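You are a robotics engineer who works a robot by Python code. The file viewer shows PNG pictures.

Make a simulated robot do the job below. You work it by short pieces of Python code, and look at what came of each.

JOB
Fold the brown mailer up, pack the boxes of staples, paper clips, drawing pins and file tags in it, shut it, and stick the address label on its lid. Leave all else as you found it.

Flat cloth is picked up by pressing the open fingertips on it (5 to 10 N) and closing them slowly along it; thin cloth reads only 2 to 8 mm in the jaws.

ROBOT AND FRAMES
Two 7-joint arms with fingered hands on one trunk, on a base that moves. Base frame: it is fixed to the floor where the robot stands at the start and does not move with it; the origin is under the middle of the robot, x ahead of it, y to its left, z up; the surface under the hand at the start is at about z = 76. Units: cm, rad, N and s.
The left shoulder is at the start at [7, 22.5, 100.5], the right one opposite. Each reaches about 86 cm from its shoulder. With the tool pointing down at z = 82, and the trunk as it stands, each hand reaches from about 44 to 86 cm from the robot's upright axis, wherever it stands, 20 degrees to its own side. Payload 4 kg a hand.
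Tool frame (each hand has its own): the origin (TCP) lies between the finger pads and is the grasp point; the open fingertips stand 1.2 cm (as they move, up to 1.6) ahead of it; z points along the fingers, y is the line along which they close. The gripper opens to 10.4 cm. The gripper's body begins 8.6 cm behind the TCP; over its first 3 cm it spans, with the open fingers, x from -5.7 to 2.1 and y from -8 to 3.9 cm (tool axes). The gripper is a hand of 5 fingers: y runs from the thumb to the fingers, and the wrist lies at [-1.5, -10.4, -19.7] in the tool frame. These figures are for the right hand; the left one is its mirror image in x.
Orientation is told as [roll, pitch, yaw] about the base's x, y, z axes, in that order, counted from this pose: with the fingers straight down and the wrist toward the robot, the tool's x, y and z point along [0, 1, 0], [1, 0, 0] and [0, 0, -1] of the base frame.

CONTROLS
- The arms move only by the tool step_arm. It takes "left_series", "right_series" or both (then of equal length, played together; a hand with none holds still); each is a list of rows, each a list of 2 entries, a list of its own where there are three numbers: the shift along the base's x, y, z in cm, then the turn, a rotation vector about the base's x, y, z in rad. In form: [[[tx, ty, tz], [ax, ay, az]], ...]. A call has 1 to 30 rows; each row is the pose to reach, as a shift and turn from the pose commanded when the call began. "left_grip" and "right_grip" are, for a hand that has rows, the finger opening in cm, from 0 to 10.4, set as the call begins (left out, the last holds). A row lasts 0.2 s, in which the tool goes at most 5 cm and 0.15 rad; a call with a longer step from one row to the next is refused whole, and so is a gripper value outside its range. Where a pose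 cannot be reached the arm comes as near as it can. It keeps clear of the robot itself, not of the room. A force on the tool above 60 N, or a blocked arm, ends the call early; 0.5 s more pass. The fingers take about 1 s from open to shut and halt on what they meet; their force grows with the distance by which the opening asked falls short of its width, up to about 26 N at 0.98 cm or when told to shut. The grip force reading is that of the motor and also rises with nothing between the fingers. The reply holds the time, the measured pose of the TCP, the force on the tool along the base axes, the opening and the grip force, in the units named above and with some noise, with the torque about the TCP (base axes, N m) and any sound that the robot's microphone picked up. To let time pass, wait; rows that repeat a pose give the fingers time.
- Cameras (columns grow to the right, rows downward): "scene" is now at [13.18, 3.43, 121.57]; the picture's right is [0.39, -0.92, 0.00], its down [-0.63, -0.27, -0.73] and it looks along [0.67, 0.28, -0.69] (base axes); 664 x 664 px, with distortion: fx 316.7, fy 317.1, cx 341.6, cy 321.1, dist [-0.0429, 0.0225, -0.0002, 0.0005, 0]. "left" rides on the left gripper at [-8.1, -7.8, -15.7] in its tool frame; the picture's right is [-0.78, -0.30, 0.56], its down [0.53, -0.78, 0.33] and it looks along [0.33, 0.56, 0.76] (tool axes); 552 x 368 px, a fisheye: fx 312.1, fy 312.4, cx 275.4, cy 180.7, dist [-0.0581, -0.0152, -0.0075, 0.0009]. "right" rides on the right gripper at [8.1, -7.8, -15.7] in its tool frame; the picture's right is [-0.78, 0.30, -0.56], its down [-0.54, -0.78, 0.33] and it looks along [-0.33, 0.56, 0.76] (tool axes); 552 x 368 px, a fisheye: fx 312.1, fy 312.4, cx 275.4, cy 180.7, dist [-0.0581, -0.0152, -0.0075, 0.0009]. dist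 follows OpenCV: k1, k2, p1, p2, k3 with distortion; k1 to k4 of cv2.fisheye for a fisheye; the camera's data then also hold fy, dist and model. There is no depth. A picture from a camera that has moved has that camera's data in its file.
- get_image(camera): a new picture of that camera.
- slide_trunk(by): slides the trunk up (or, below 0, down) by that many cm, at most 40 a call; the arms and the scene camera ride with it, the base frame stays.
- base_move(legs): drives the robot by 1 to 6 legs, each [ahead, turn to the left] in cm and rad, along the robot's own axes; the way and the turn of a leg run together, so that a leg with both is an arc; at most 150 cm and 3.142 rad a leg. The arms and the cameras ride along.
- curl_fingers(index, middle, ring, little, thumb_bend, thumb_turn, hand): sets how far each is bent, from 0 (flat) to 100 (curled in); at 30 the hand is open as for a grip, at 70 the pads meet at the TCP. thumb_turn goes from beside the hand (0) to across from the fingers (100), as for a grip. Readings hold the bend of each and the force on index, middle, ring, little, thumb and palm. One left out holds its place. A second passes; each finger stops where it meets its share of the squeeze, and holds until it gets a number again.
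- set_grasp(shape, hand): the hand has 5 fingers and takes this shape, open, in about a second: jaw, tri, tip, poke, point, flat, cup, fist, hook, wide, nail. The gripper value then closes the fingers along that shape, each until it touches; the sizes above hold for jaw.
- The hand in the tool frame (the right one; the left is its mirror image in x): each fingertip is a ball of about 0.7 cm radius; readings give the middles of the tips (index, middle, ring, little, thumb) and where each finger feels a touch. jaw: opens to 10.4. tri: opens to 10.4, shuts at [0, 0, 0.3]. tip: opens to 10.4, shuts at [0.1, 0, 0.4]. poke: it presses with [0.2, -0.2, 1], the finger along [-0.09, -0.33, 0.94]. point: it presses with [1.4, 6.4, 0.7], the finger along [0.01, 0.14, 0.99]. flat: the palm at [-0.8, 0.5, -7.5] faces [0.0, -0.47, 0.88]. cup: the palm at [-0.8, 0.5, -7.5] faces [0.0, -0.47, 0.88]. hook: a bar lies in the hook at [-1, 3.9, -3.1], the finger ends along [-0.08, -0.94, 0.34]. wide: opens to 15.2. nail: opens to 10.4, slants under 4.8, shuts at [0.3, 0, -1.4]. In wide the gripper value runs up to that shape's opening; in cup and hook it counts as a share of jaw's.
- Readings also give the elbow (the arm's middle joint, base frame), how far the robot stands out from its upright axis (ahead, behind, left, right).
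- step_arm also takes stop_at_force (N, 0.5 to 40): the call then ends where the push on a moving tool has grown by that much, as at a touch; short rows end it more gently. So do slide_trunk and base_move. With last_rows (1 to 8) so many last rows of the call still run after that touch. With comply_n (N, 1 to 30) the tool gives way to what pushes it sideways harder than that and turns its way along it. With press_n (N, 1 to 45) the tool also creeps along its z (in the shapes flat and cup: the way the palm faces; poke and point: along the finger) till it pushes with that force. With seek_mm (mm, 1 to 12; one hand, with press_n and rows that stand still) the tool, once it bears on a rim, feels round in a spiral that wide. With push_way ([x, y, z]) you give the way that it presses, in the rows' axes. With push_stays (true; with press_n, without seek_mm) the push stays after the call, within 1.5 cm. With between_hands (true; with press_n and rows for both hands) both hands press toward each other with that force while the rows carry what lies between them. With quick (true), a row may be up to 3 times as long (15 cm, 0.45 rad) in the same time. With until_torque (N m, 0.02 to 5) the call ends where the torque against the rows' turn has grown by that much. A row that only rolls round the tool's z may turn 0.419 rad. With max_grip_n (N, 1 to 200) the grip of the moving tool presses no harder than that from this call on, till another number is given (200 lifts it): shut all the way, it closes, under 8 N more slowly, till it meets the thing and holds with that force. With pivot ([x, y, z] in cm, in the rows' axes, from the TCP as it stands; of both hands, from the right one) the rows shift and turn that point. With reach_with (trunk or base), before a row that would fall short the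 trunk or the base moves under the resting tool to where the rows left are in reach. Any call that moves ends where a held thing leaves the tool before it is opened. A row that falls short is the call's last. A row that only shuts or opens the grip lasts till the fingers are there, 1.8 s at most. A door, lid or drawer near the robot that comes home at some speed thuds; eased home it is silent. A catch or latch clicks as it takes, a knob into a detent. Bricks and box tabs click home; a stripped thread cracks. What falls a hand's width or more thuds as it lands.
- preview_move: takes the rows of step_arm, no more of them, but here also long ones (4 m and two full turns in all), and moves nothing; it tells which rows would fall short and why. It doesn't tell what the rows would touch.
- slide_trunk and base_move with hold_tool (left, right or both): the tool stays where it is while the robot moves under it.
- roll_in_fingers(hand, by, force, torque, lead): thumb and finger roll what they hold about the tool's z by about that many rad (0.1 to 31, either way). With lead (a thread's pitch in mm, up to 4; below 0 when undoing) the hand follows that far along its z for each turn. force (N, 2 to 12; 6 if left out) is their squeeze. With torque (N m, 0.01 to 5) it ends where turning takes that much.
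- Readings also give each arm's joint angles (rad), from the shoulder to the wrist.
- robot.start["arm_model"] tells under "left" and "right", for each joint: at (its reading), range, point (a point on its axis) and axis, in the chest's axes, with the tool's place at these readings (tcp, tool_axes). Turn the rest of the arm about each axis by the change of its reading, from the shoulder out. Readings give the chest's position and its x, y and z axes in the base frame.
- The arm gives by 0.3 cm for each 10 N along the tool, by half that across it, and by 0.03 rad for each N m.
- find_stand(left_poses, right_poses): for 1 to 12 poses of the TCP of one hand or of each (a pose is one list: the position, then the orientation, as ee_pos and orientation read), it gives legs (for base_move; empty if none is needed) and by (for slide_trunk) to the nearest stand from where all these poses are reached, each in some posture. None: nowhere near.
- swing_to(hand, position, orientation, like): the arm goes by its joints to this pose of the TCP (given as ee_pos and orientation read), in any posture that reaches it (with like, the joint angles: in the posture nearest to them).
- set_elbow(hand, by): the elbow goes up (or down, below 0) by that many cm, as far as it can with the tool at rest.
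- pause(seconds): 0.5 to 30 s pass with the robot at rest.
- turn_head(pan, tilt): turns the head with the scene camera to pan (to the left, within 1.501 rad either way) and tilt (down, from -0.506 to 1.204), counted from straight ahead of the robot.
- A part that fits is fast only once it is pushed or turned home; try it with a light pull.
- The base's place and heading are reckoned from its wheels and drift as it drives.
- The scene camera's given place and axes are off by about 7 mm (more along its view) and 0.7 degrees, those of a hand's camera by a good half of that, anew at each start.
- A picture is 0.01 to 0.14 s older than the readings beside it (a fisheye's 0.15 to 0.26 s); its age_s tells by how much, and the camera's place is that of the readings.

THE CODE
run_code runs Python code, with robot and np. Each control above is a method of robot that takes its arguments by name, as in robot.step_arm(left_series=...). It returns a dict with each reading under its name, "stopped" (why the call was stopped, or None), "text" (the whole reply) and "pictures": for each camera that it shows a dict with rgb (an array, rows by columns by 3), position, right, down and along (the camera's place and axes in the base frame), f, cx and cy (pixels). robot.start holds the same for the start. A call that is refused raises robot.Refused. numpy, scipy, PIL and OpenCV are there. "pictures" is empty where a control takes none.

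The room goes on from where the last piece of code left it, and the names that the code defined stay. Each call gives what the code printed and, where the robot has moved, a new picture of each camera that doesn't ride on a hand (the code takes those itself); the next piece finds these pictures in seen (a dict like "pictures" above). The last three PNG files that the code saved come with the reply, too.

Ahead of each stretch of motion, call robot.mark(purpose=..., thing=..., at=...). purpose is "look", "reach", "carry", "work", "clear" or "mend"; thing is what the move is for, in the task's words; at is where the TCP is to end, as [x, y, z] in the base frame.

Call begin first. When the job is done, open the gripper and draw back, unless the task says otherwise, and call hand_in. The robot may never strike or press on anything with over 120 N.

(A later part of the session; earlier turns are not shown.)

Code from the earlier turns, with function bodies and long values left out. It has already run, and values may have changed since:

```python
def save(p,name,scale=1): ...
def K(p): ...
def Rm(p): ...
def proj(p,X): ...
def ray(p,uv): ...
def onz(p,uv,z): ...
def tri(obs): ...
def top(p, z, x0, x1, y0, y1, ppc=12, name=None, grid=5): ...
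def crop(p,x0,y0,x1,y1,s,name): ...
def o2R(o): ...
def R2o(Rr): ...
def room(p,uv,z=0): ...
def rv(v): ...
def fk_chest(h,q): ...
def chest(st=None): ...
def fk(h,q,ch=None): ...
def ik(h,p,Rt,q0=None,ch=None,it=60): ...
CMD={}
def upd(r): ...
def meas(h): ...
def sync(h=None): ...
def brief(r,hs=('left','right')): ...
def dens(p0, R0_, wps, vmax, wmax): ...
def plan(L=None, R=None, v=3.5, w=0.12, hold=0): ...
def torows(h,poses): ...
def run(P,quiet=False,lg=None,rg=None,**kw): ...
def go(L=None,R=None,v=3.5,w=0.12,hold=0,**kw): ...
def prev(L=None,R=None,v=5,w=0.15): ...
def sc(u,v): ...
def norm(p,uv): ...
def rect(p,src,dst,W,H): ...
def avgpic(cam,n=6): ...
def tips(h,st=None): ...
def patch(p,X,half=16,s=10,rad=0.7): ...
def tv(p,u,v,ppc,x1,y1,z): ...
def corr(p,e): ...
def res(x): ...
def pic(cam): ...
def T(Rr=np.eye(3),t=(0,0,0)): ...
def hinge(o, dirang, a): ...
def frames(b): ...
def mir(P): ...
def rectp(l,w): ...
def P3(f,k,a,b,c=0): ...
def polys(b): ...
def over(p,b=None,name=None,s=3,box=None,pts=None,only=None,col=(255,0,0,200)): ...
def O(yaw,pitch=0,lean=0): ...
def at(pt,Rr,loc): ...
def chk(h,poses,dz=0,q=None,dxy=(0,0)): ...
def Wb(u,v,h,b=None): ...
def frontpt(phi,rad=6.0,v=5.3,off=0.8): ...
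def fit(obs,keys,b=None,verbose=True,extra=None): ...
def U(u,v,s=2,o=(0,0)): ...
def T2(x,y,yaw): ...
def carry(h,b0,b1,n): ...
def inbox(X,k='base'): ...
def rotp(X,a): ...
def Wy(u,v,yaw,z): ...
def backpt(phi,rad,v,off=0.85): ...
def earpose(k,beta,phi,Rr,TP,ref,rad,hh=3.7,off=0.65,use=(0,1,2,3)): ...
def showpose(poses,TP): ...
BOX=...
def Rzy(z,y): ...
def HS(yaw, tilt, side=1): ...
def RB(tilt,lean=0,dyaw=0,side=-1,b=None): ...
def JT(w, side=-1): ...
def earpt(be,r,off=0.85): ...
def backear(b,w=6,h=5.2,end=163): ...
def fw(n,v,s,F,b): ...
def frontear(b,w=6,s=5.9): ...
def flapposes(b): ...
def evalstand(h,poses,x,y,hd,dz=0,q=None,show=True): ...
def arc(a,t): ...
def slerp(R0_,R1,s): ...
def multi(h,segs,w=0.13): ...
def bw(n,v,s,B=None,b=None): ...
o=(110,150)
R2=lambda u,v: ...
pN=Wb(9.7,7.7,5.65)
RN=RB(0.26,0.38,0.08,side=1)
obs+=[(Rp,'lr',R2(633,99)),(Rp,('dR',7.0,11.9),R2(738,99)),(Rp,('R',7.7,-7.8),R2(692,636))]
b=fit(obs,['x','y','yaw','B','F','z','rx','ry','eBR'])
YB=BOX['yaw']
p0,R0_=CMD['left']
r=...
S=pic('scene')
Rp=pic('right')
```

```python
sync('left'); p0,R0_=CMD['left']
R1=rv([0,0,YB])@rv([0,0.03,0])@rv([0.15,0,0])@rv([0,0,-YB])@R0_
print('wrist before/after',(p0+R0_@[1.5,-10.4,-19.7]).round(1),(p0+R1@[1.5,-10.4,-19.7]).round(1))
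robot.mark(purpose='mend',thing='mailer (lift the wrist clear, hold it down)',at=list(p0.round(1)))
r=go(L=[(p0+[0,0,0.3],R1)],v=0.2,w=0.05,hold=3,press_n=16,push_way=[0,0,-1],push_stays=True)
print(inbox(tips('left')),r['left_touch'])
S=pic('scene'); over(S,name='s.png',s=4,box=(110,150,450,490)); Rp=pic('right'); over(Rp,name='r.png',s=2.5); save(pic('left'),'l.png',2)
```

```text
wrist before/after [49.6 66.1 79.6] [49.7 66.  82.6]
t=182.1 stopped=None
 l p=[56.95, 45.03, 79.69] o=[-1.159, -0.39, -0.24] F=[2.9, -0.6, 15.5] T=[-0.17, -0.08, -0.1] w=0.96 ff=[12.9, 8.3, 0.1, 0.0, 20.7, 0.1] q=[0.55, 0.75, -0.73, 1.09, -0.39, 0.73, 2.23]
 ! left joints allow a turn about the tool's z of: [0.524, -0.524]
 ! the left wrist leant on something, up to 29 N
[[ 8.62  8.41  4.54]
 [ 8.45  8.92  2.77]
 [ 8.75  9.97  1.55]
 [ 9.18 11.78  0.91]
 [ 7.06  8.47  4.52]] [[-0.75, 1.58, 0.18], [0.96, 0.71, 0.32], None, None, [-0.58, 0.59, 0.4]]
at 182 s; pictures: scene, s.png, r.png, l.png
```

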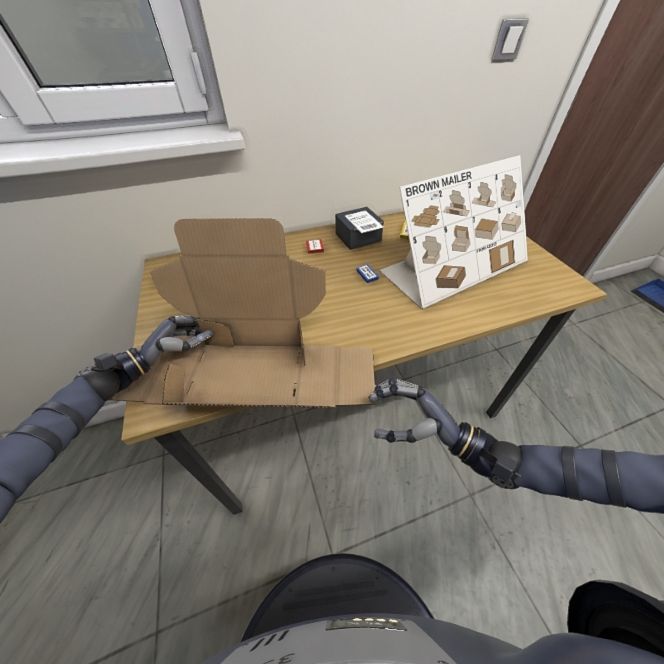

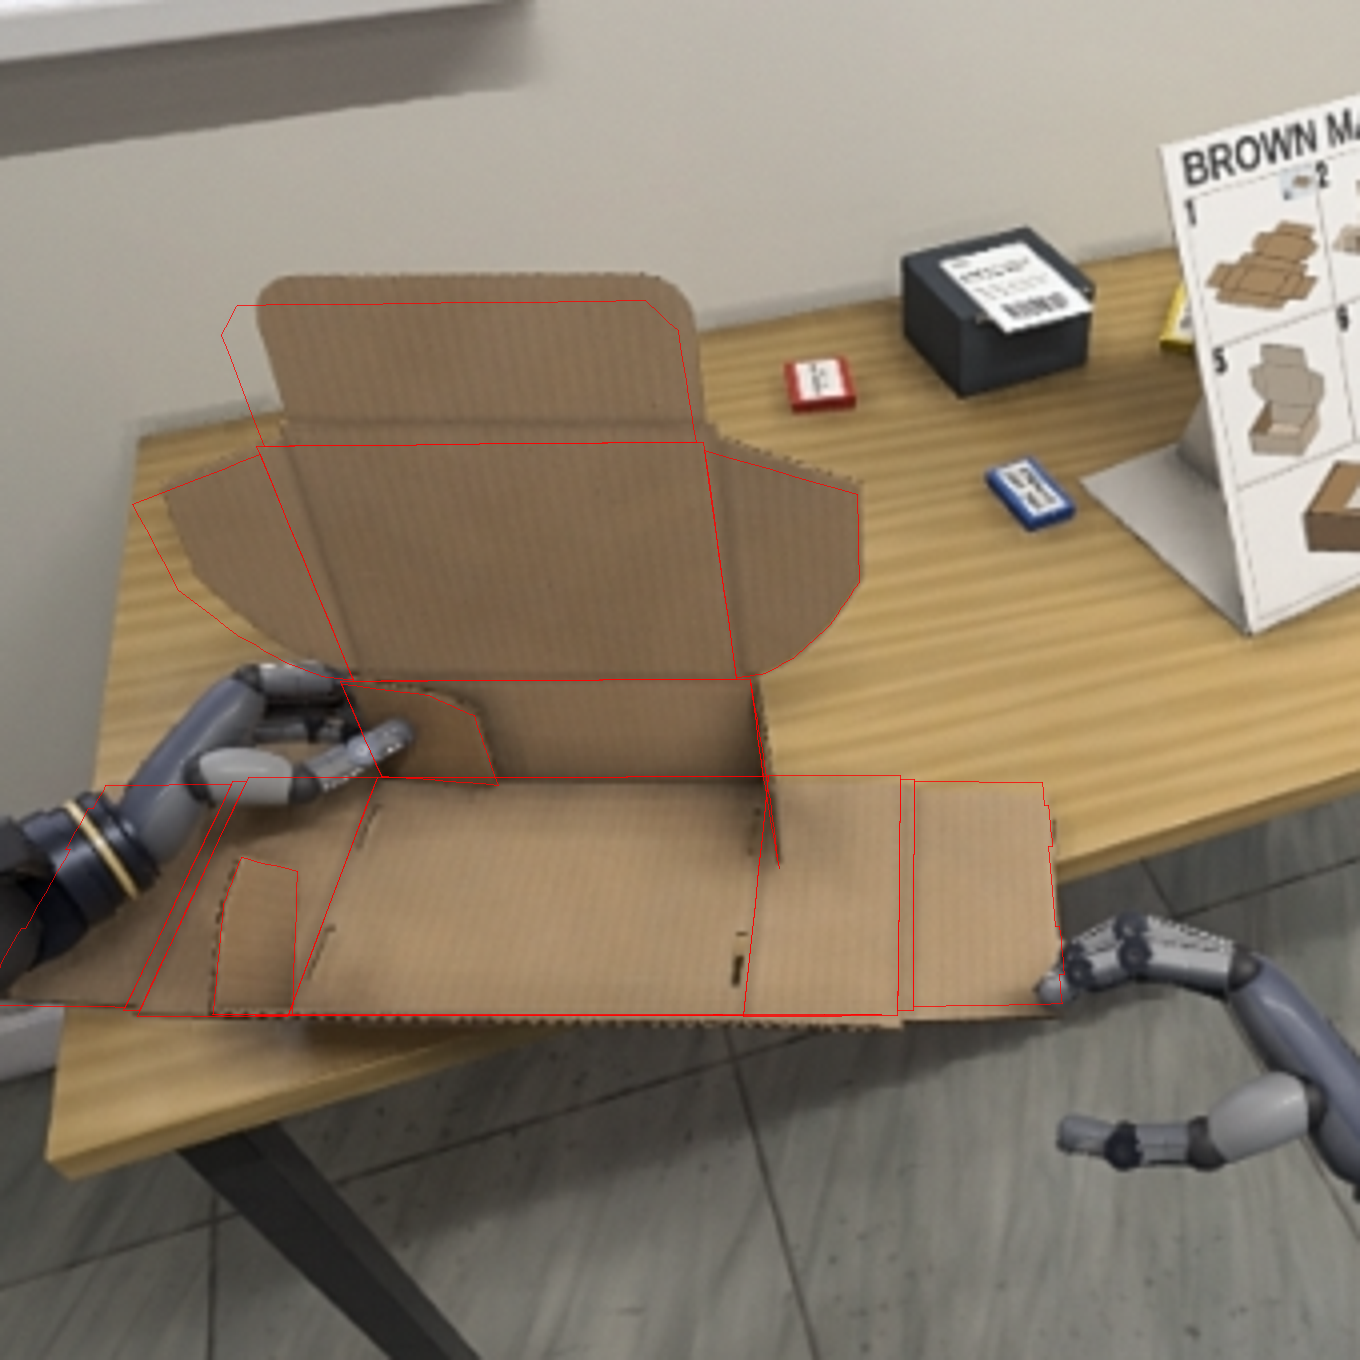

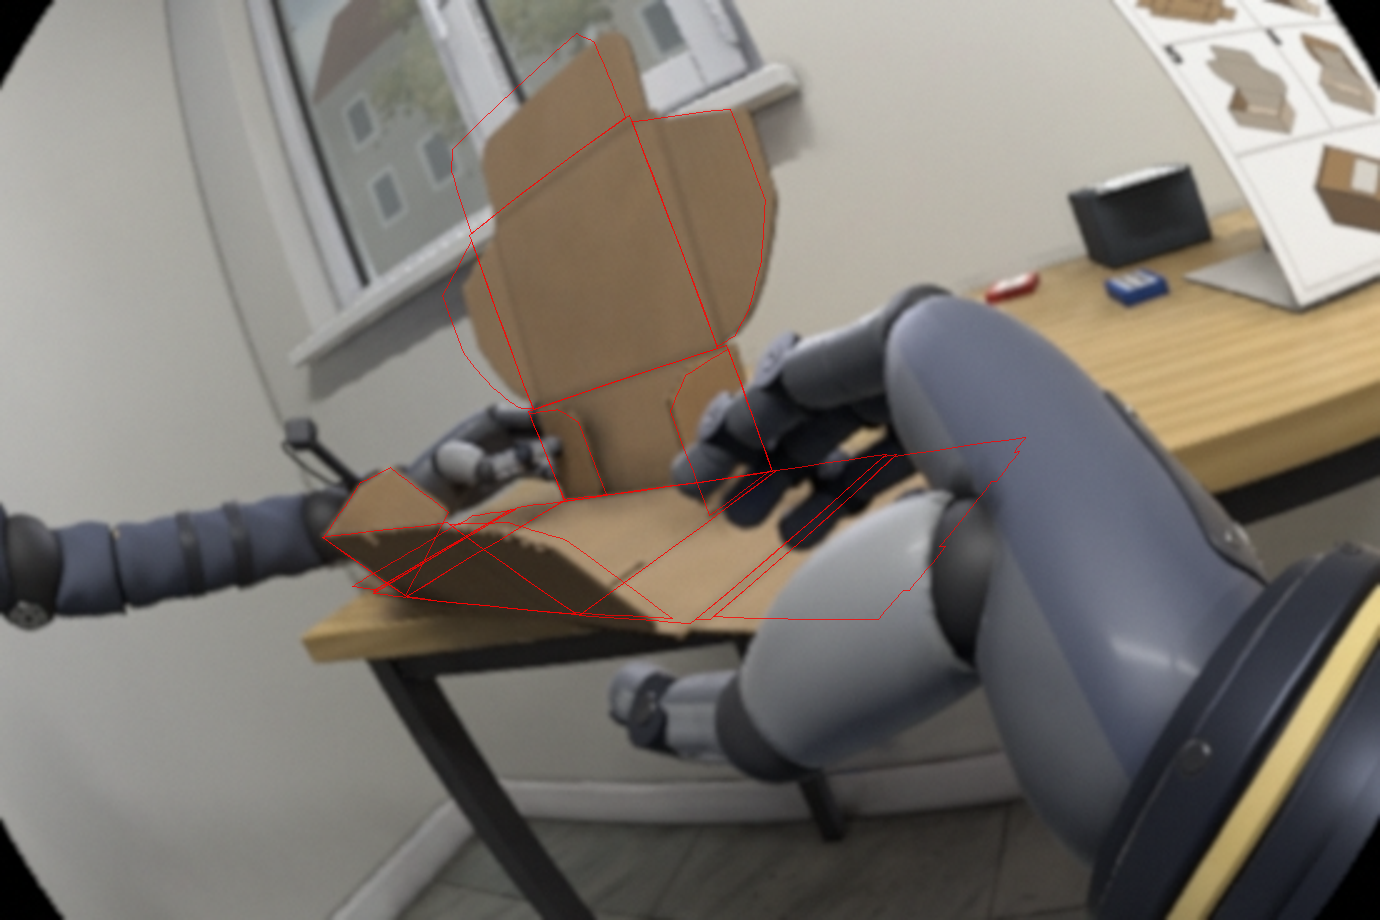

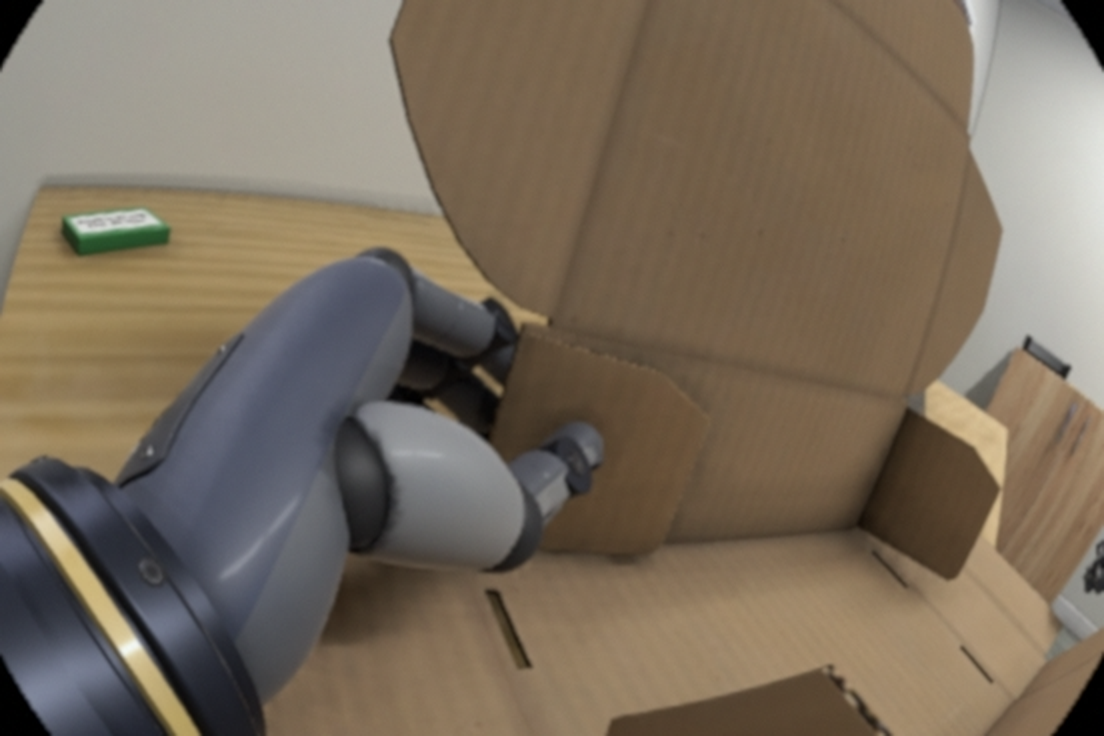

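```python
obs=[(S,'sLB',U(368,828,4,o)),(S,'sLF',U(320,952,4,o)),(S,'sRF',U(738,960,4,o)),(S,'irb',U(1045,786,4,o)),(S,'ll',U(283,421,4,o)),(S,'lr',U(712,426,4,o)),(S,'Ftl',U(211,1015,4,o)),(S,'hl',U(357,676,4,o)),(S,('eBR',7.2,0.3),U(779,865,4,o)),(S,('R',7.7,-7.8),U(900,1028,4,o)),(S,('L',7.7,7.8),U(136,1013,4,o))]
obs+=[(Rp,'lr',R2(645,119)),(Rp,('dR',7.0,11.9),R2(747,110)),(Rp,('R',7.7,-7.8),R2(684,634))]
b=fit(obs,['x','y','yaw','B','F','z','rx','ry','eBR'])
b2=fit(obs,['x','y','yaw','B','F','eBR']); BOX.update(b2); YB=BOX['yaw']
F=BOX['F']; T46=JT(4.6); Rf=RB(0.26,np.radians(90-F))
fe=[at(fw(-1.6,-20.5,6.2,F,BOX),Rf,T46[0]),at(fw(-1.4,-17.4,5.9,F,BOX),Rf,T46[0])]
fe2=[at(fw(n,v,5.8,F,BOX),Rf,T46[0]) for n,v in[(0.6,-16.6),(2.4,-15.2),(3.7,-13.4),(4.3,-11.7),(4.3,-9.3),(4.3,-7.2)]]
showpose(fe+fe2,T46); t=prev(R=fe+fe2)
over(S,name='s.png',s=4,box=(110,150,450,490)); over(Rp,name='r.png',s=2.5)
```

```text
{'x': 47.322, 'y': 39.146, 'yaw': -0.345, 'B': 81.836, 'F': 62.075, 'z': 76.13, 'rx': 0.004, 'ry': -0.013, 'eBR': 77.331} res [0.2 0.3 0.4 1.1 1.8 0.4 0.2 0.7 0.3 1.2 0.5 1.9 0.4 0.1]
{'x': 47.234, 'y': 39.099, 'yaw': -0.344, 'B': 82.298, 'F': 61.376, 'eBR': 77.781} res [0.3 0.4 0.6 1.  1.7 0.3 0.4 0.8 0.4 0.9 0.6 1.9 0.5 1.7]
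[[-12.1, -20.5, 4.7], [-11.3, -21.0, 3.2], [-10.6, -21.7, 2.0], [-10.0, -23.7, 1.1], [-17.1, -20.7, 1.3]]
[[-11.8, -17.4, 4.5], [-11.0, -17.9, 3.0], [-10.2, -18.6, 1.8], [-9.7, -20.6, 0.9], [-16.8, -17.6, 1.2]]
[[-10.0, -16.6, 5.4], [-9.2, -17.1, 3.9], [-8.4, -17.8, 2.7], [-7.9, -19.8, 1.8], [-15.0, -16.8, 2.0]]
[[-8.4, -15.2, 6.2], [-7.6, -15.7, 4.8], [-6.8, -16.4, 3.6], [-6.3, -18.4, 2.6], [-13.4, -15.4, 2.9]]
[[-7.3, -13.4, 6.9], [-6.5, -13.9, 5.4], [-5.7, -14.6, 4.2], [-5.2, -16.6, 3.3], [-12.2, -13.6, 3.5]]
[[-6.8, -11.7, 7.2], [-6.0, -12.2, 5.7], [-5.2, -12.9, 4.5], [-4.7, -14.9, 3.6], [-11.7, -11.9, 3.8]]
[[-6.8, -9.3, 7.2], [-6.0, -9.8, 5.7], [-5.2, -10.5, 4.5], [-4.7, -12.5, 3.6], [-11.7, -9.5, 3.8]]
[[-6.8, -7.2, 7.2], [-6.0, -7.7, 5.7], [-5.2, -8.4, 4.5], [-4.7, -10.4, 3.6], [-11.7, -7.4, 3.8]]
every row is in reach
right fingertips at the last pose, as now bent (base frame): [[38.4, 34.6, 83.4], [39.0, 33.9, 82.0], [39.5, 32.8, 80.7], [39.7, 31.1, 79.8], [33.5, 36.0, 80.0]]
at 182 s; pictures: scene, s.png, r.png
```

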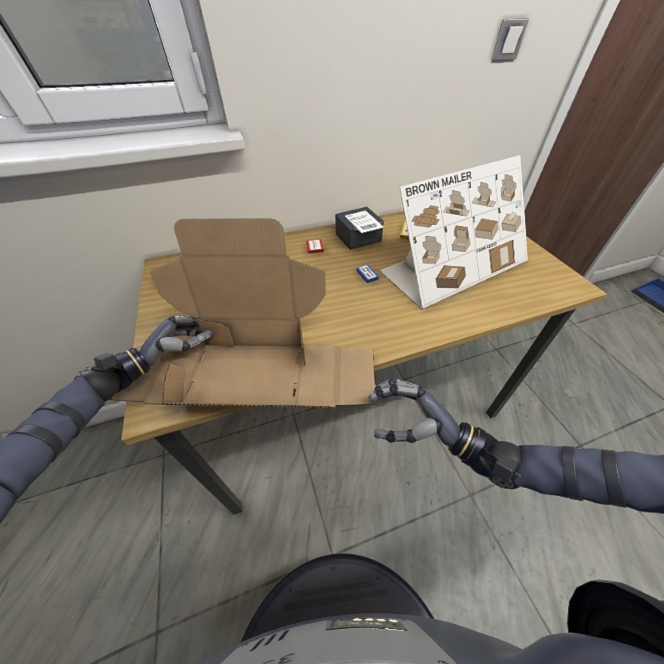

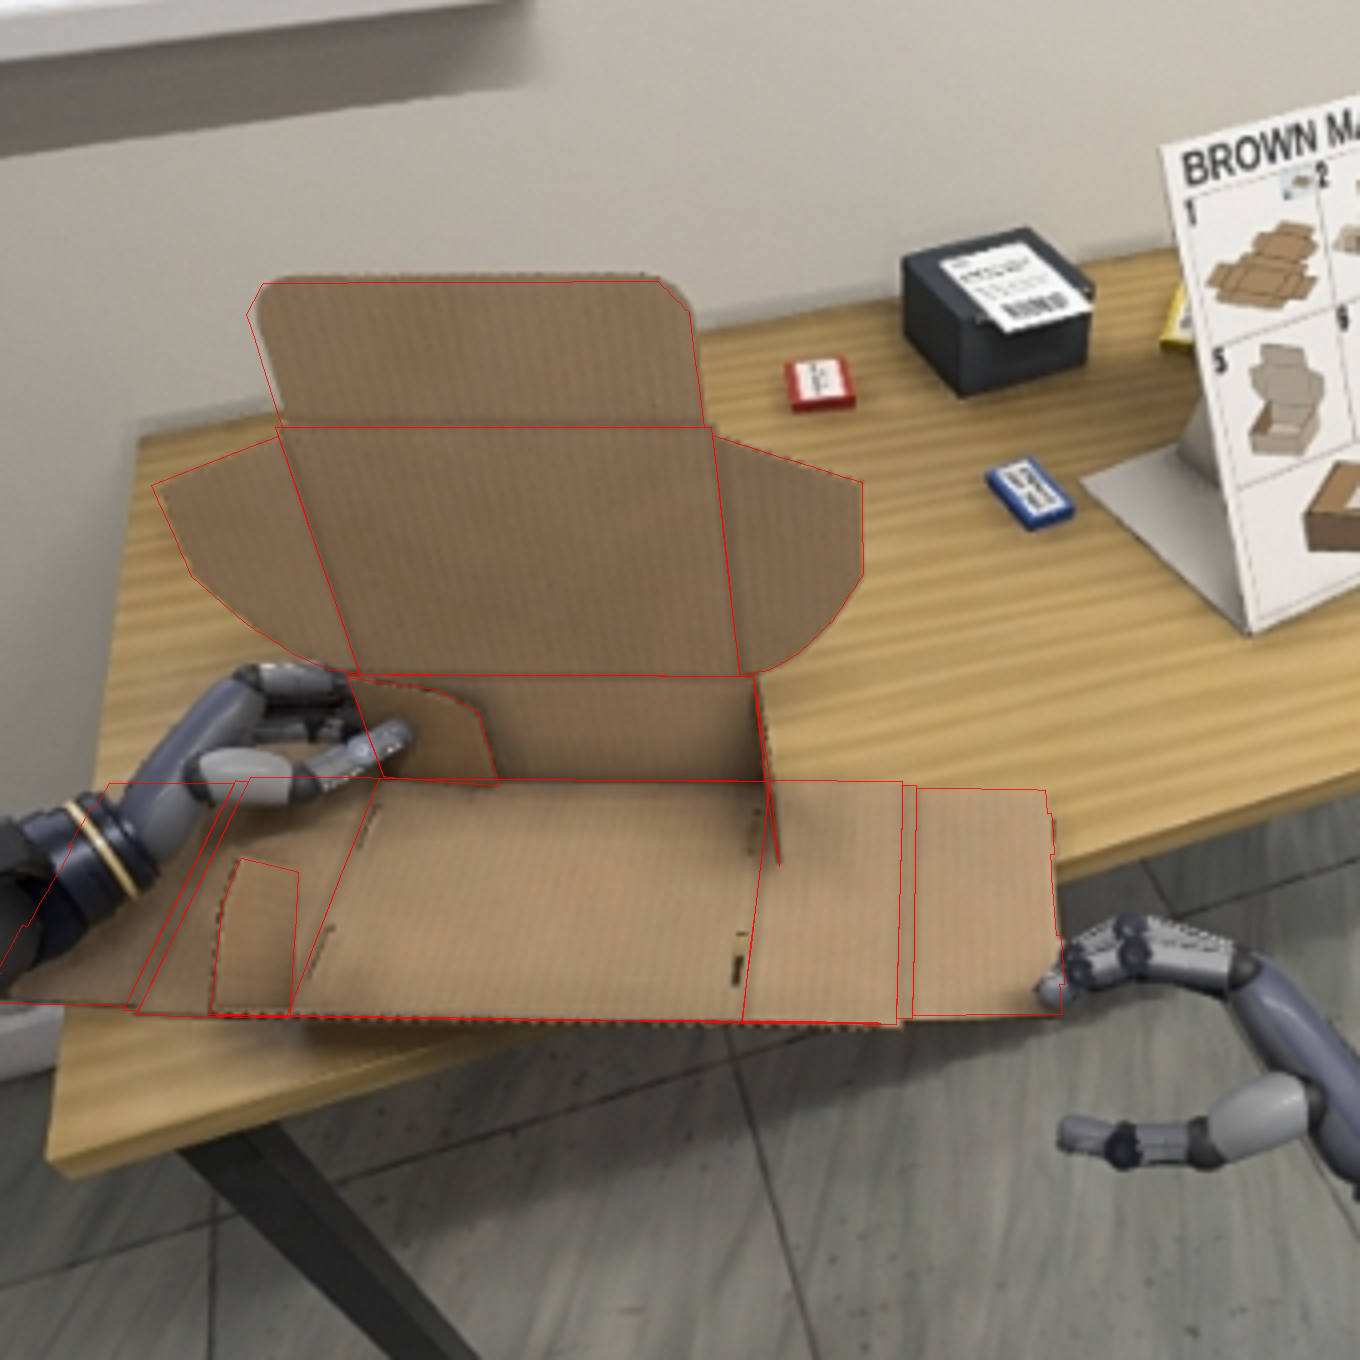

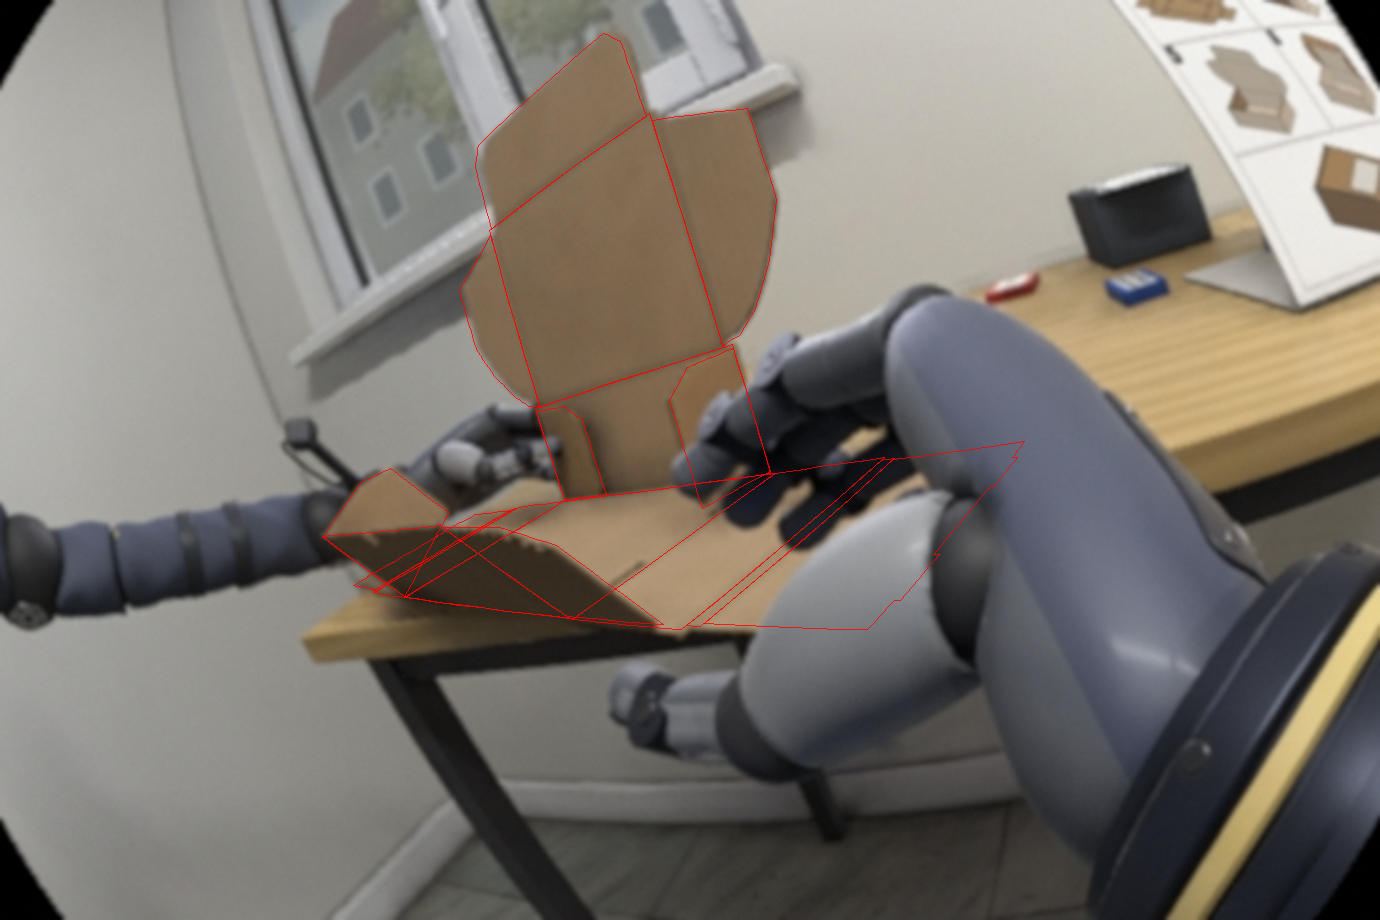

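```python
fe=[at(fw(-2.0,-20.5,6.2,F,BOX),Rf,T46[0]),at(fw(-1.8,-17.3,5.9,F,BOX),Rf,T46[0])]
robot.mark(purpose='work',thing='front-right ear of the mailer',at=list(fe2[-1][0].round(1)))
r=go(R=fe,v=2.2,quiet=True)
r=go(R=fe2[:4],v=0.5,stop_at_force=4.5); brief(r,['left']); print(inbox(tips('right')),inbox(tips('left')))
BOX['eFR']=90
S=pic('scene'); over(S,name='s.png',s=4,box=(110,150,450,490)); Rp=pic('right'); over(Rp,name='r.png',s=2.5)
```

```text
t=189.0 stopped=stopped in row 20 (right hand): the force on the tool changed by as much as was asked; the commanded pose now lies on the row's line, as far along as the tool got
 r p=[33.93, 29.72, 81.34] o=[1.314, -0.502, -0.342] F=[-1.8, -0.9, 0.0] T=[0.02, 0.02, -0.01] w=4.64 ff=[0.6, 1.0, 0.0, 0.1, 0.0, 0.0] q=[0.4, 0.69, -1.29, 1.87, 1.46, 0.51, 0.18]
 ! right joints allow a turn about the tool's z of: [0.873, -3.84]
 ! stopped in row 20 (right hand): the force on the tool changed by as much as was asked; the commanded pose now lies on the row's line, as far along as the tool got
t=189.0 stopped=stopped in row 20 (right hand): the force on the tool changed by as much as was asked; the commanded pose now lies on the row's line, as far along as the tool got
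 l p=[56.89, 45.08, 79.7] o=[-1.16, -0.387, -0.243] F=[0.1, 1.4, 16.1] T=[-0.1, -0.02, -0.22] w=0.92 ff=[16.6, 8.9, 0.0, 0.1, 28.6, 0.0] q=[0.55, 0.75, -0.73, 1.09, -0.39, 0.73, 2.23]
 ! right joints allow a turn about the tool's z of: [0.873, -3.84]
 ! stopped in row 20 (right hand): the force on the tool changed by as much as was asked; the commanded pose now lies on the row's line, as far along as the tool got
[[ -7.   -12.78   7.06]
 [ -6.14 -13.12   5.56]
 [ -5.33 -14.06   4.31]
 [ -4.58 -15.51   3.36]
 [-12.05 -13.09   3.48]] [[ 8.66  8.6   4.54]
 [ 8.58  9.09  2.74]
 [ 8.76 10.15  1.55]
 [ 9.18 11.97  0.91]
 [ 7.1   8.76  4.4 ]]
at 189 s; pictures: scene, s.png, r.png
```

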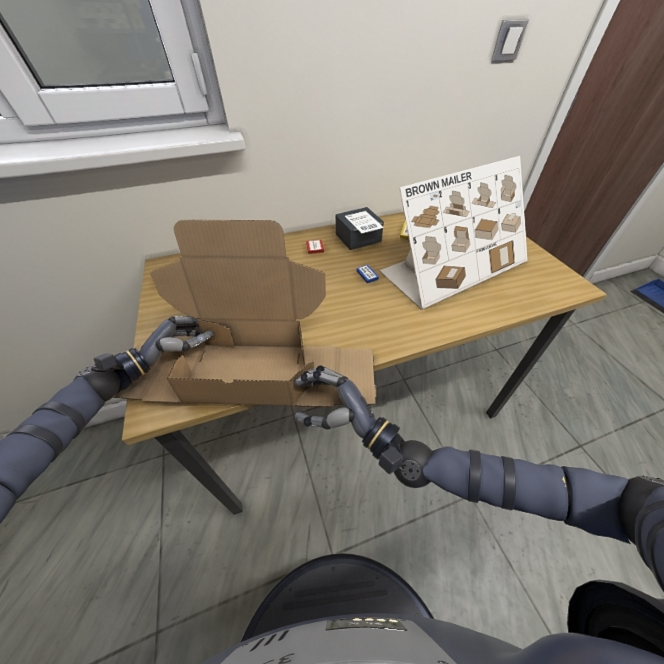

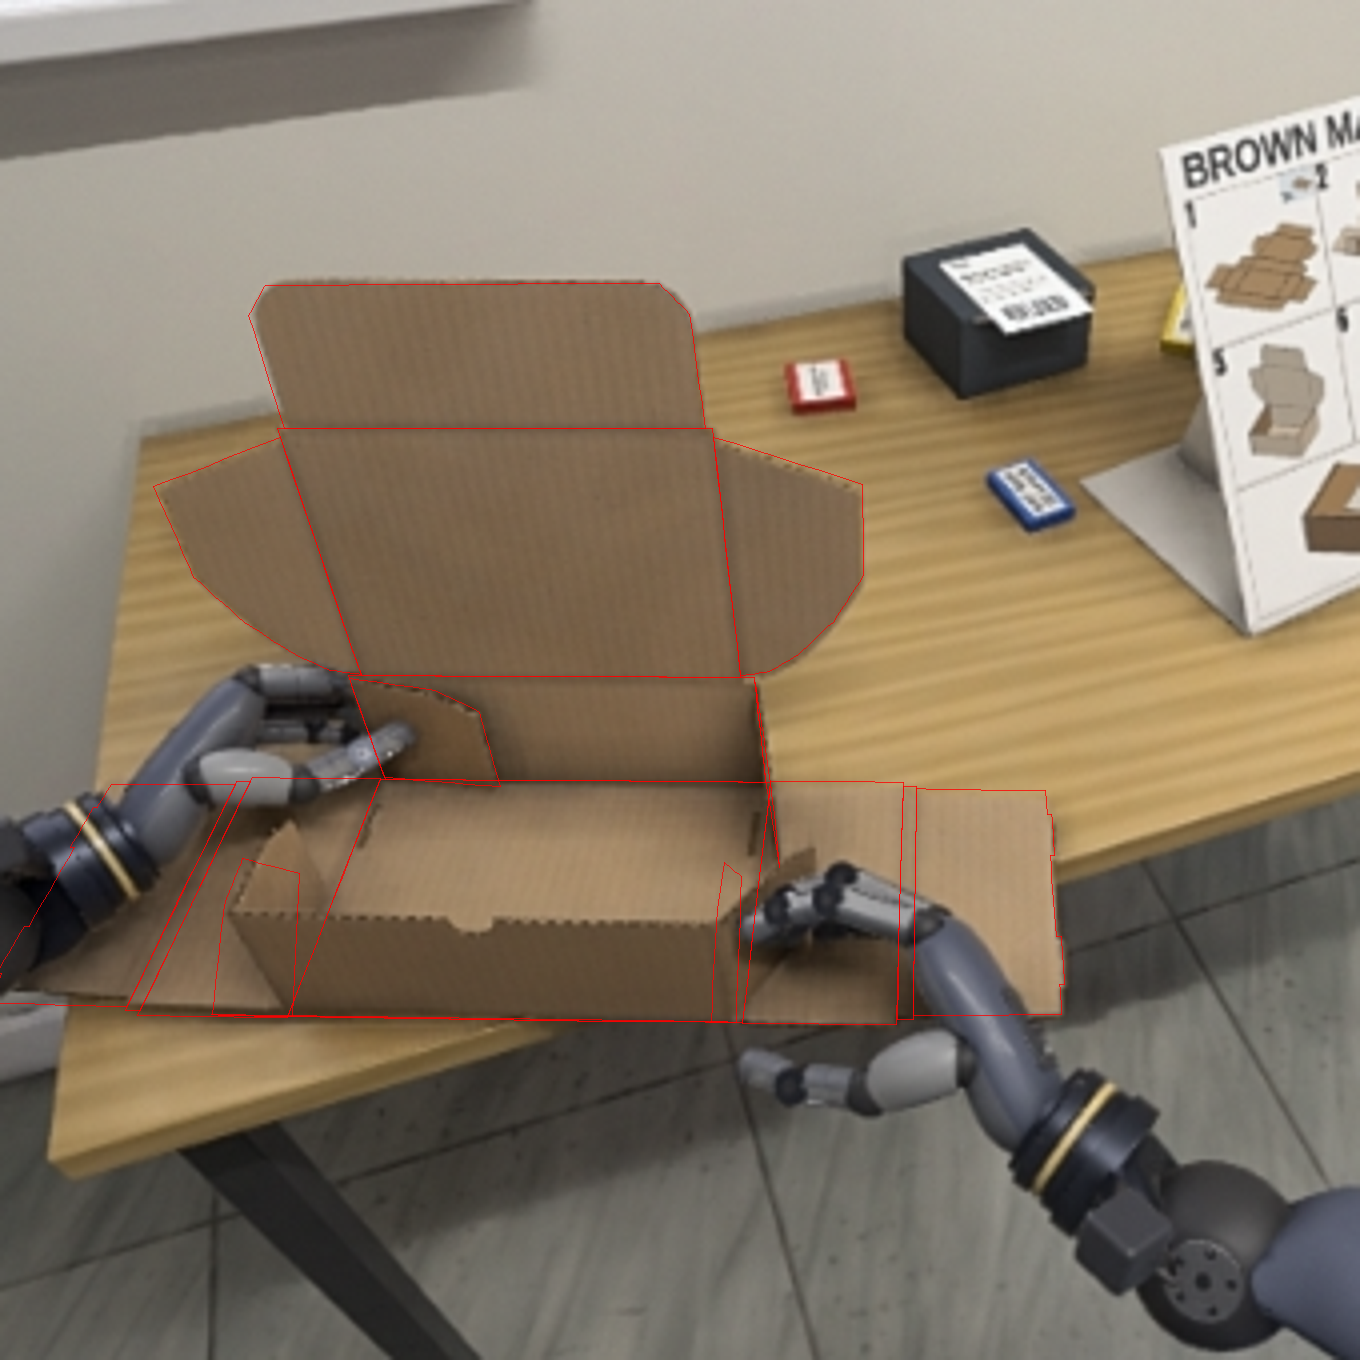

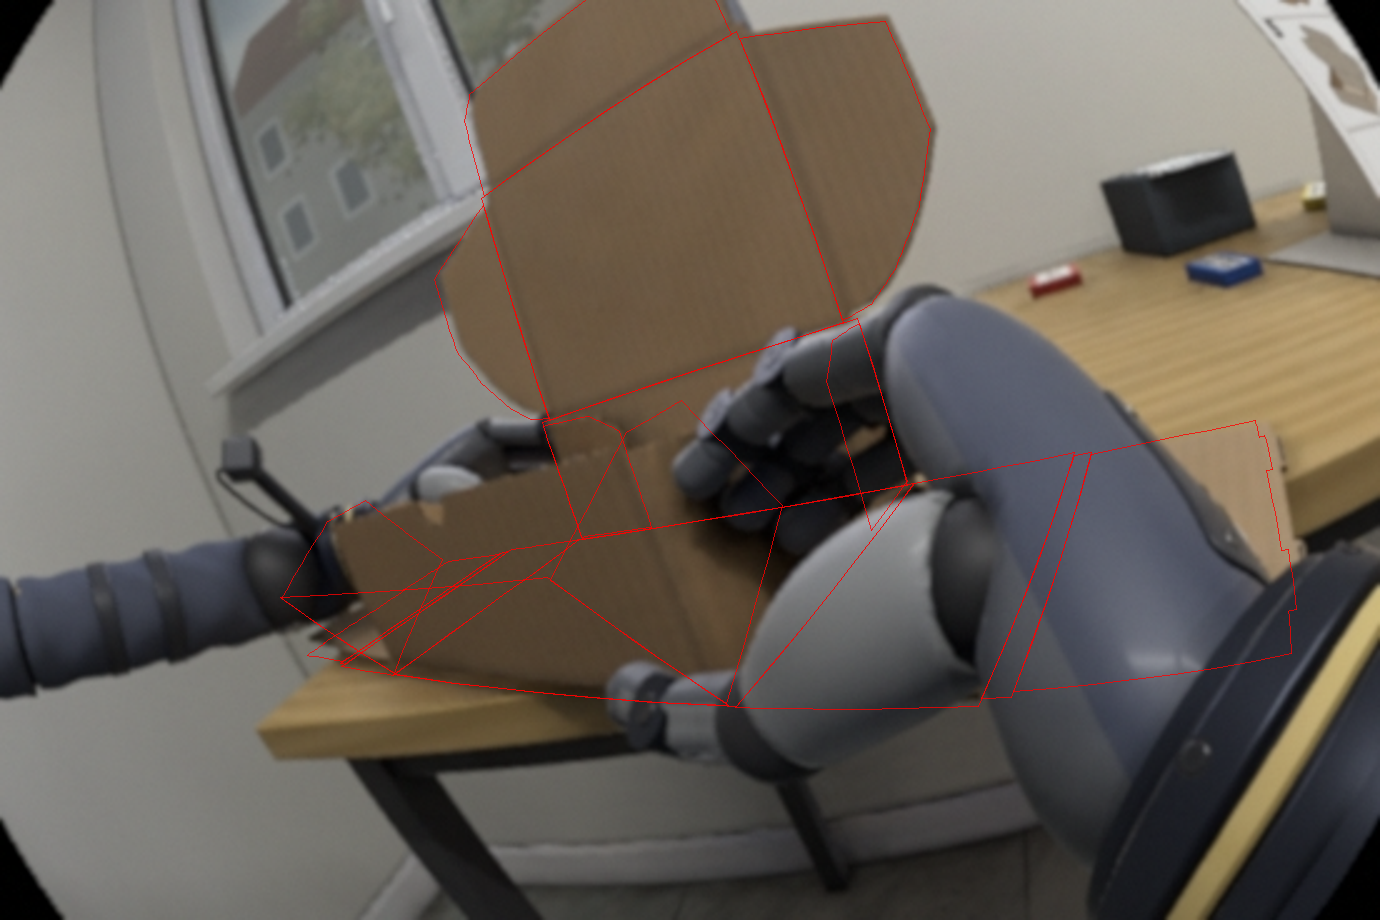

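```python
obs=[(S,'Ftl',U(232,913,4,o)),(S,'Ftr',U(720,924,4,o)),(S,'nl',U(448,916,4,o)),(S,'nr',U(498,918,4,o)),(S,('eFR',7.2,-5.9),U(815,850,4,o)),(Rp,'Ftr',R2(622,447)),(Rp,'Ftl',R2(333,528))]
b=fit(obs,['F','eFR'],dict(BOX,F=90,eFR=45)); BOX.update(b)
T55=JT(5.5)
fe3=[at(Wb(u,v,h),RB(0.26,ln),T55[0]) for u,v,h,ln in[(-6.0,-14.3,6.5,0.38),(-4.6,-14.1,6.1,0.27),(-4.0,-12.9,6.0,0.2),(-4.1,-11.2,6.0,0.2),(-4.5,-9.0,6.0,0.2),(-5.0,-7.2,6.0,0.2)]]
showpose(fe3,T55); t=prev(R=fe3)
if 'short' not in t:
    r=go(R=fe3,v=0.5,w=0.06,stop_at_force=6,rg=5.5); brief(r,['left']); print(inbox(tips('right')))
    BOX['eFR']=145; BOX['F']=75
    S=pic('scene'); over(S,name='s.png',s=4,box=(110,150,450,490)); Rp=pic('right'); over(Rp,name='r.png',s=2.5)
```

```text
{'F': 95.803, 'eFR': 58.286} res [2.1 0.2 2.  1.2 0.3 9.2 5.2]
[[-6.0, -14.3, 6.6], [-5.4, -14.8, 5.0], [-4.8, -15.5, 3.8], [-4.4, -17.5, 2.8], [-12.2, -14.5, 3.5]]
[[-4.6, -14.1, 6.2], [-4.2, -14.6, 4.6], [-3.7, -15.3, 3.2], [-3.4, -17.3, 2.2], [-11.0, -14.3, 3.8]]
[[-4.0, -12.9, 6.1], [-3.7, -13.4, 4.5], [-3.3, -14.1, 3.1], [-3.1, -16.1, 2.0], [-10.6, -13.1, 4.2]]
[[-4.1, -11.2, 6.1], [-3.8, -11.7, 4.5], [-3.4, -12.4, 3.1], [-3.2, -14.4, 2.0], [-10.7, -11.4, 4.2]]
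[[-4.5, -9.0, 6.1], [-4.2, -9.5, 4.5], [-3.8, -10.2, 3.1], [-3.6, -12.2, 2.0], [-11.1, -9.2, 4.2]]
[[-5.0, -7.2, 6.1], [-4.7, -7.7, 4.5], [-4.3, -8.4, 3.1], [-4.1, -10.4, 2.0], [-11.6, -7.4, 4.2]]
every row is in reach
right fingertips at the last pose, as now bent (base frame): [[39.7, 34.2, 82.3], [39.8, 33.7, 80.7], [39.9, 32.8, 79.2], [39.8, 31.2, 78.1], [34.0, 36.0, 80.5]]
t=194.2 stopped=None
 r p=[36.89, 34.62, 81.28] o=[1.309, -0.203, -0.345] F=[0.4, -0.5, -0.2] T=[0.02, -0.02, -0.02] w=5.54 ff=[0.5, 0.0, 0.1, 0.0, 0.0, 0.1] q=[0.54, 0.56, -1.36, 1.87, 2.18, 0.5, -0.24]
 ! right joints allow a turn about the tool's z of: [0.524, -0.175]
t=194.2 stopped=None
 l p=[56.96, 45.04, 79.58] o=[-1.159, -0.388, -0.239] F=[0.2, 1.1, 15.2] T=[-0.17, -0.01, -0.14] w=0.92 ff=[15.8, 8.8, 0.0, 0.0, 26.4, 0.0] q=[0.55, 0.74, -0.73, 1.09, -0.39, 0.73, 2.23]
 ! right joints allow a turn about the tool's z of: [0.524, -0.175]
[[ -4.89  -7.17   6.19]
 [ -4.57  -7.57   4.64]
 [ -4.31  -8.49   3.12]
 [ -3.84  -9.91   2.18]
 [-11.62  -7.41   4.31]]
at 194 s; pictures: scene, s.png, r.png
```

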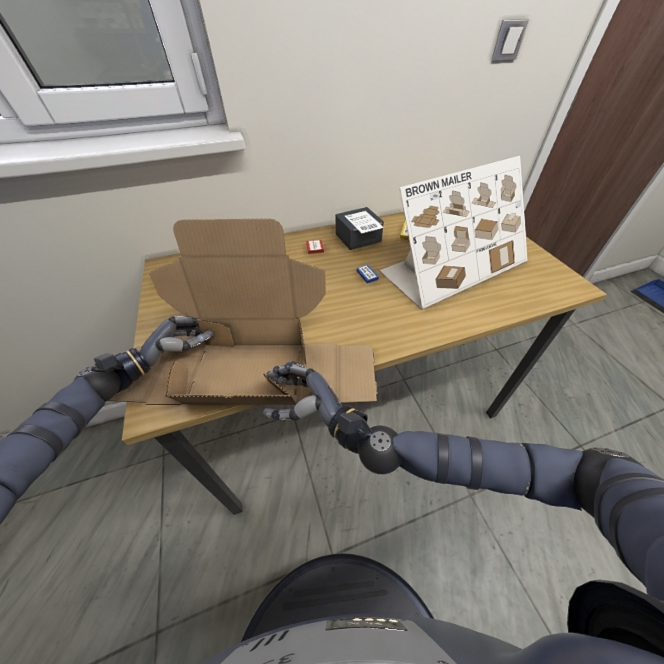

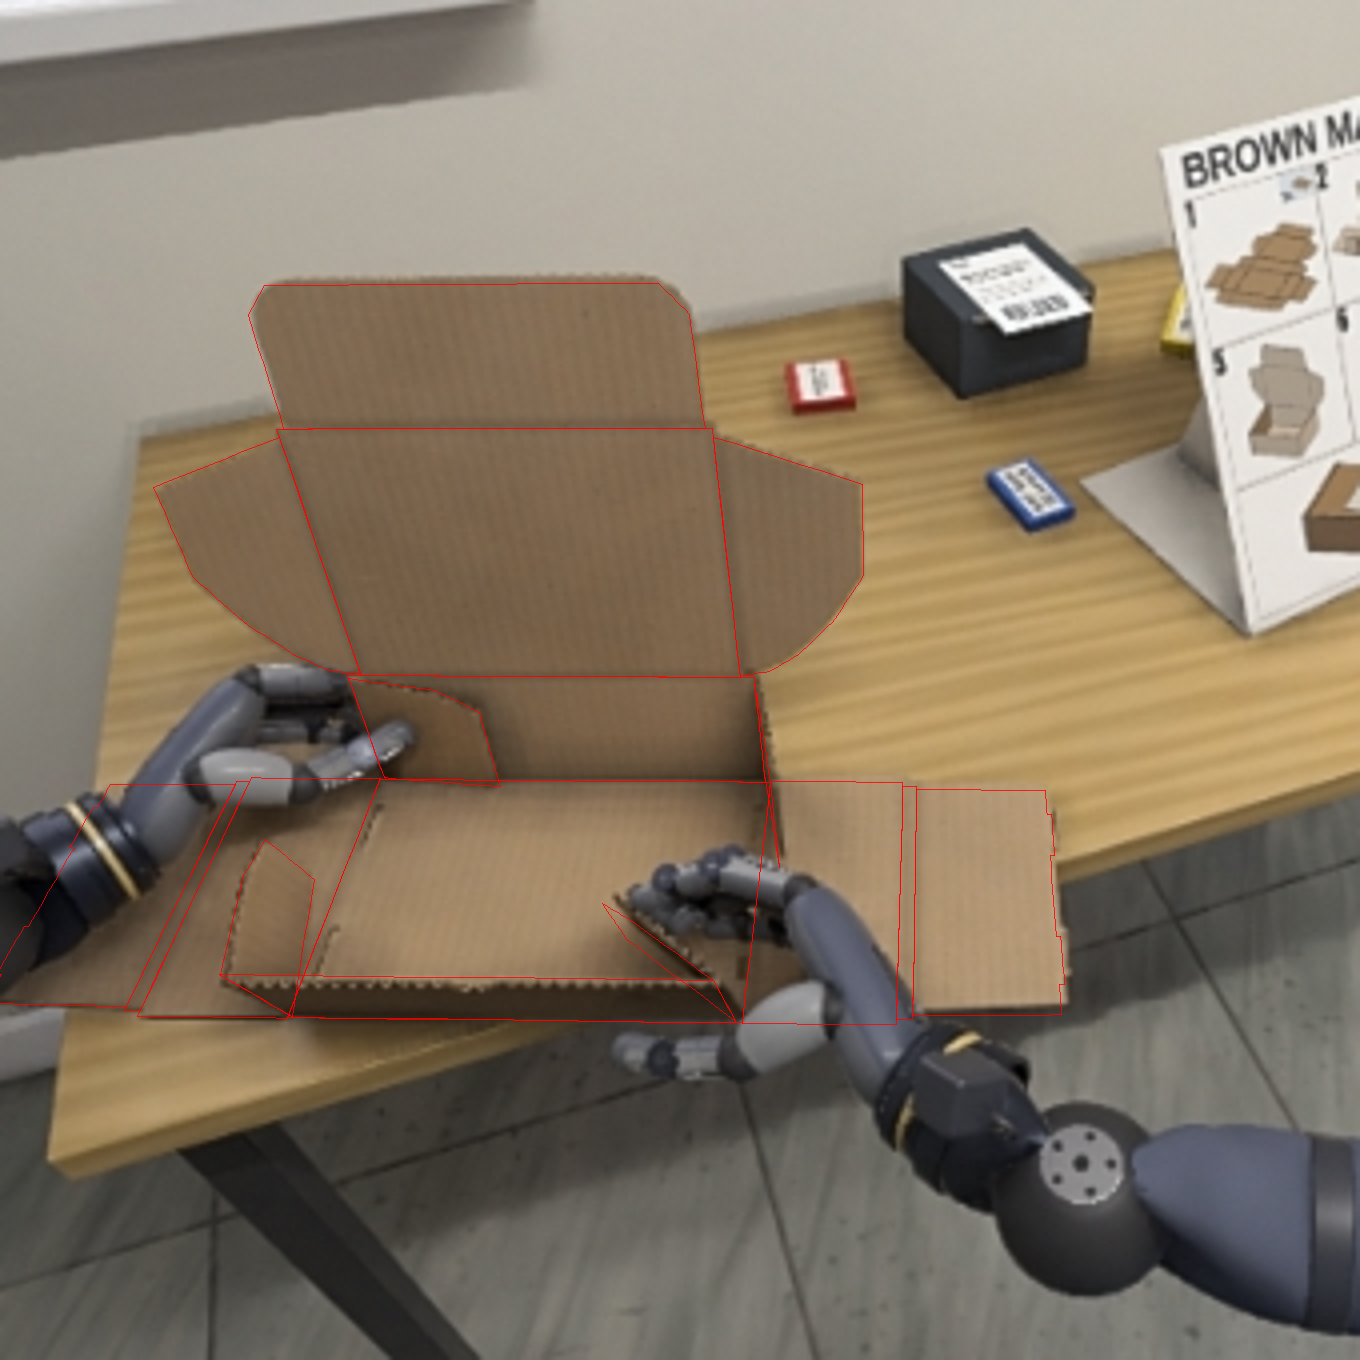

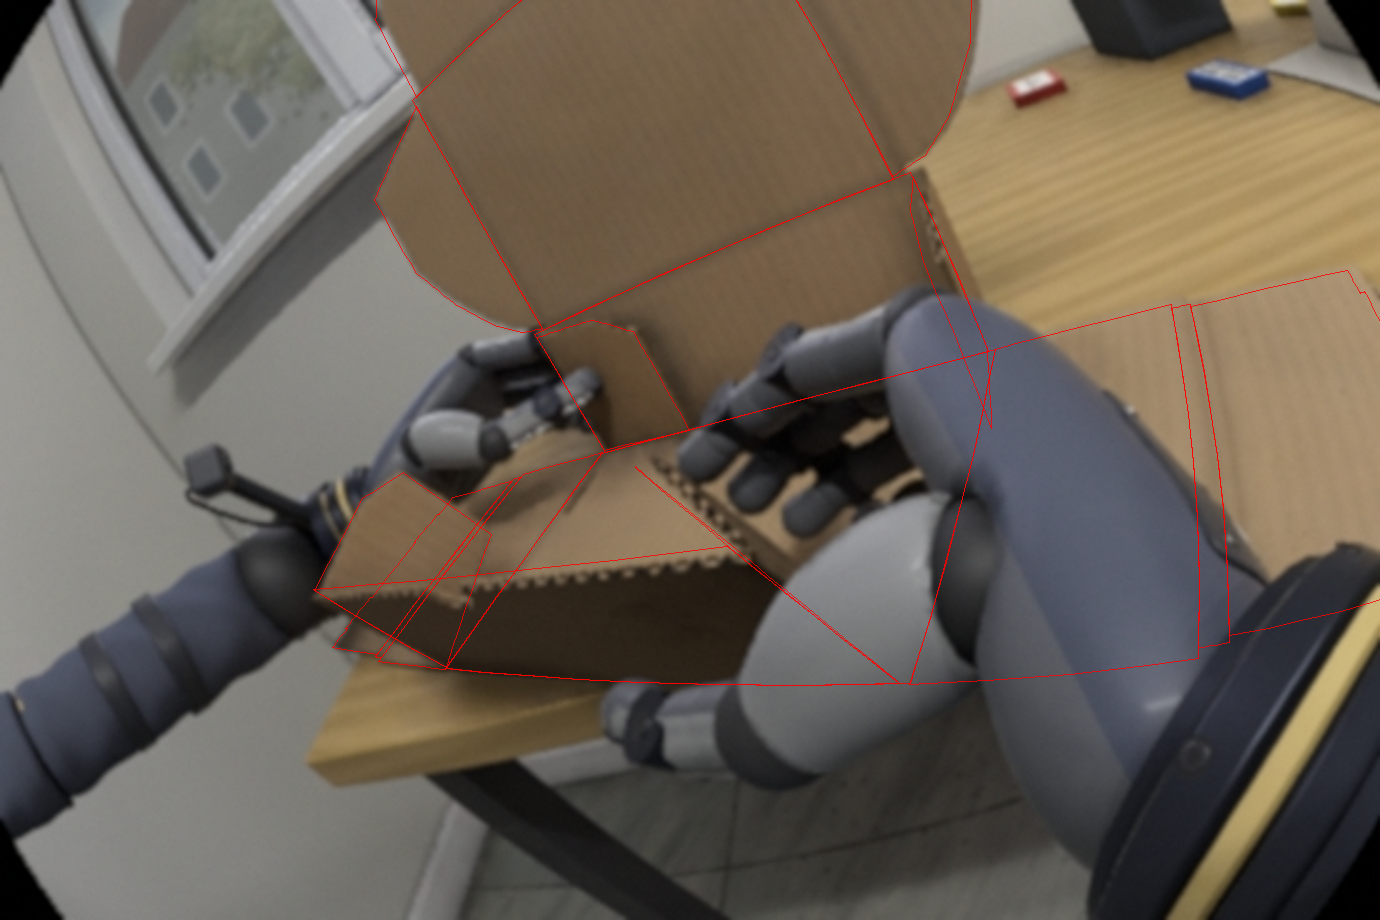

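```python
p,Rr=CMD['right']; print(inbox(p))
r=go(R=[(Wb(-7.85,-7.7,5.4),RB(0.26,0.15))],v=0.3,hold=5,rg=1.1); print(inbox(tips('right')))
BOX['eFR']=170; BOX['F']=85
S=pic('scene'); over(S,name='s.png',s=4,box=(110,150,450,490)); Rp=pic('right'); over(Rp,name='r.png',s=2.5);  Lp=pic('left'); over(Lp,name='l.png',s=2.5)
```

```text
[[-8.24 -7.79  4.97]]
t=196.4 stopped=None
 r p=[37.27, 34.43, 81.78] o=[1.309, -0.154, -0.347] F=[-0.8, -1.2, 0.2] T=[-0.02, -0.02, 0.01] w=2.0 ff=[9.0, 6.0, 0.2, 0.0, 16.0, 0.0] q=[0.58, 0.57, -1.38, 1.89, 2.29, 0.51, -0.27]
 ! right joints allow a turn about the tool's z of: [0.349, -0.175]
[[ -6.06  -7.34   6.18]
 [ -5.9   -7.77   4.76]
 [ -5.67  -8.52   3.22]
 [ -5.43 -10.02   2.01]
 [ -7.95  -7.96   5.7 ]]
at 196 s; pictures: scene, s.png, r.png, l.png
```

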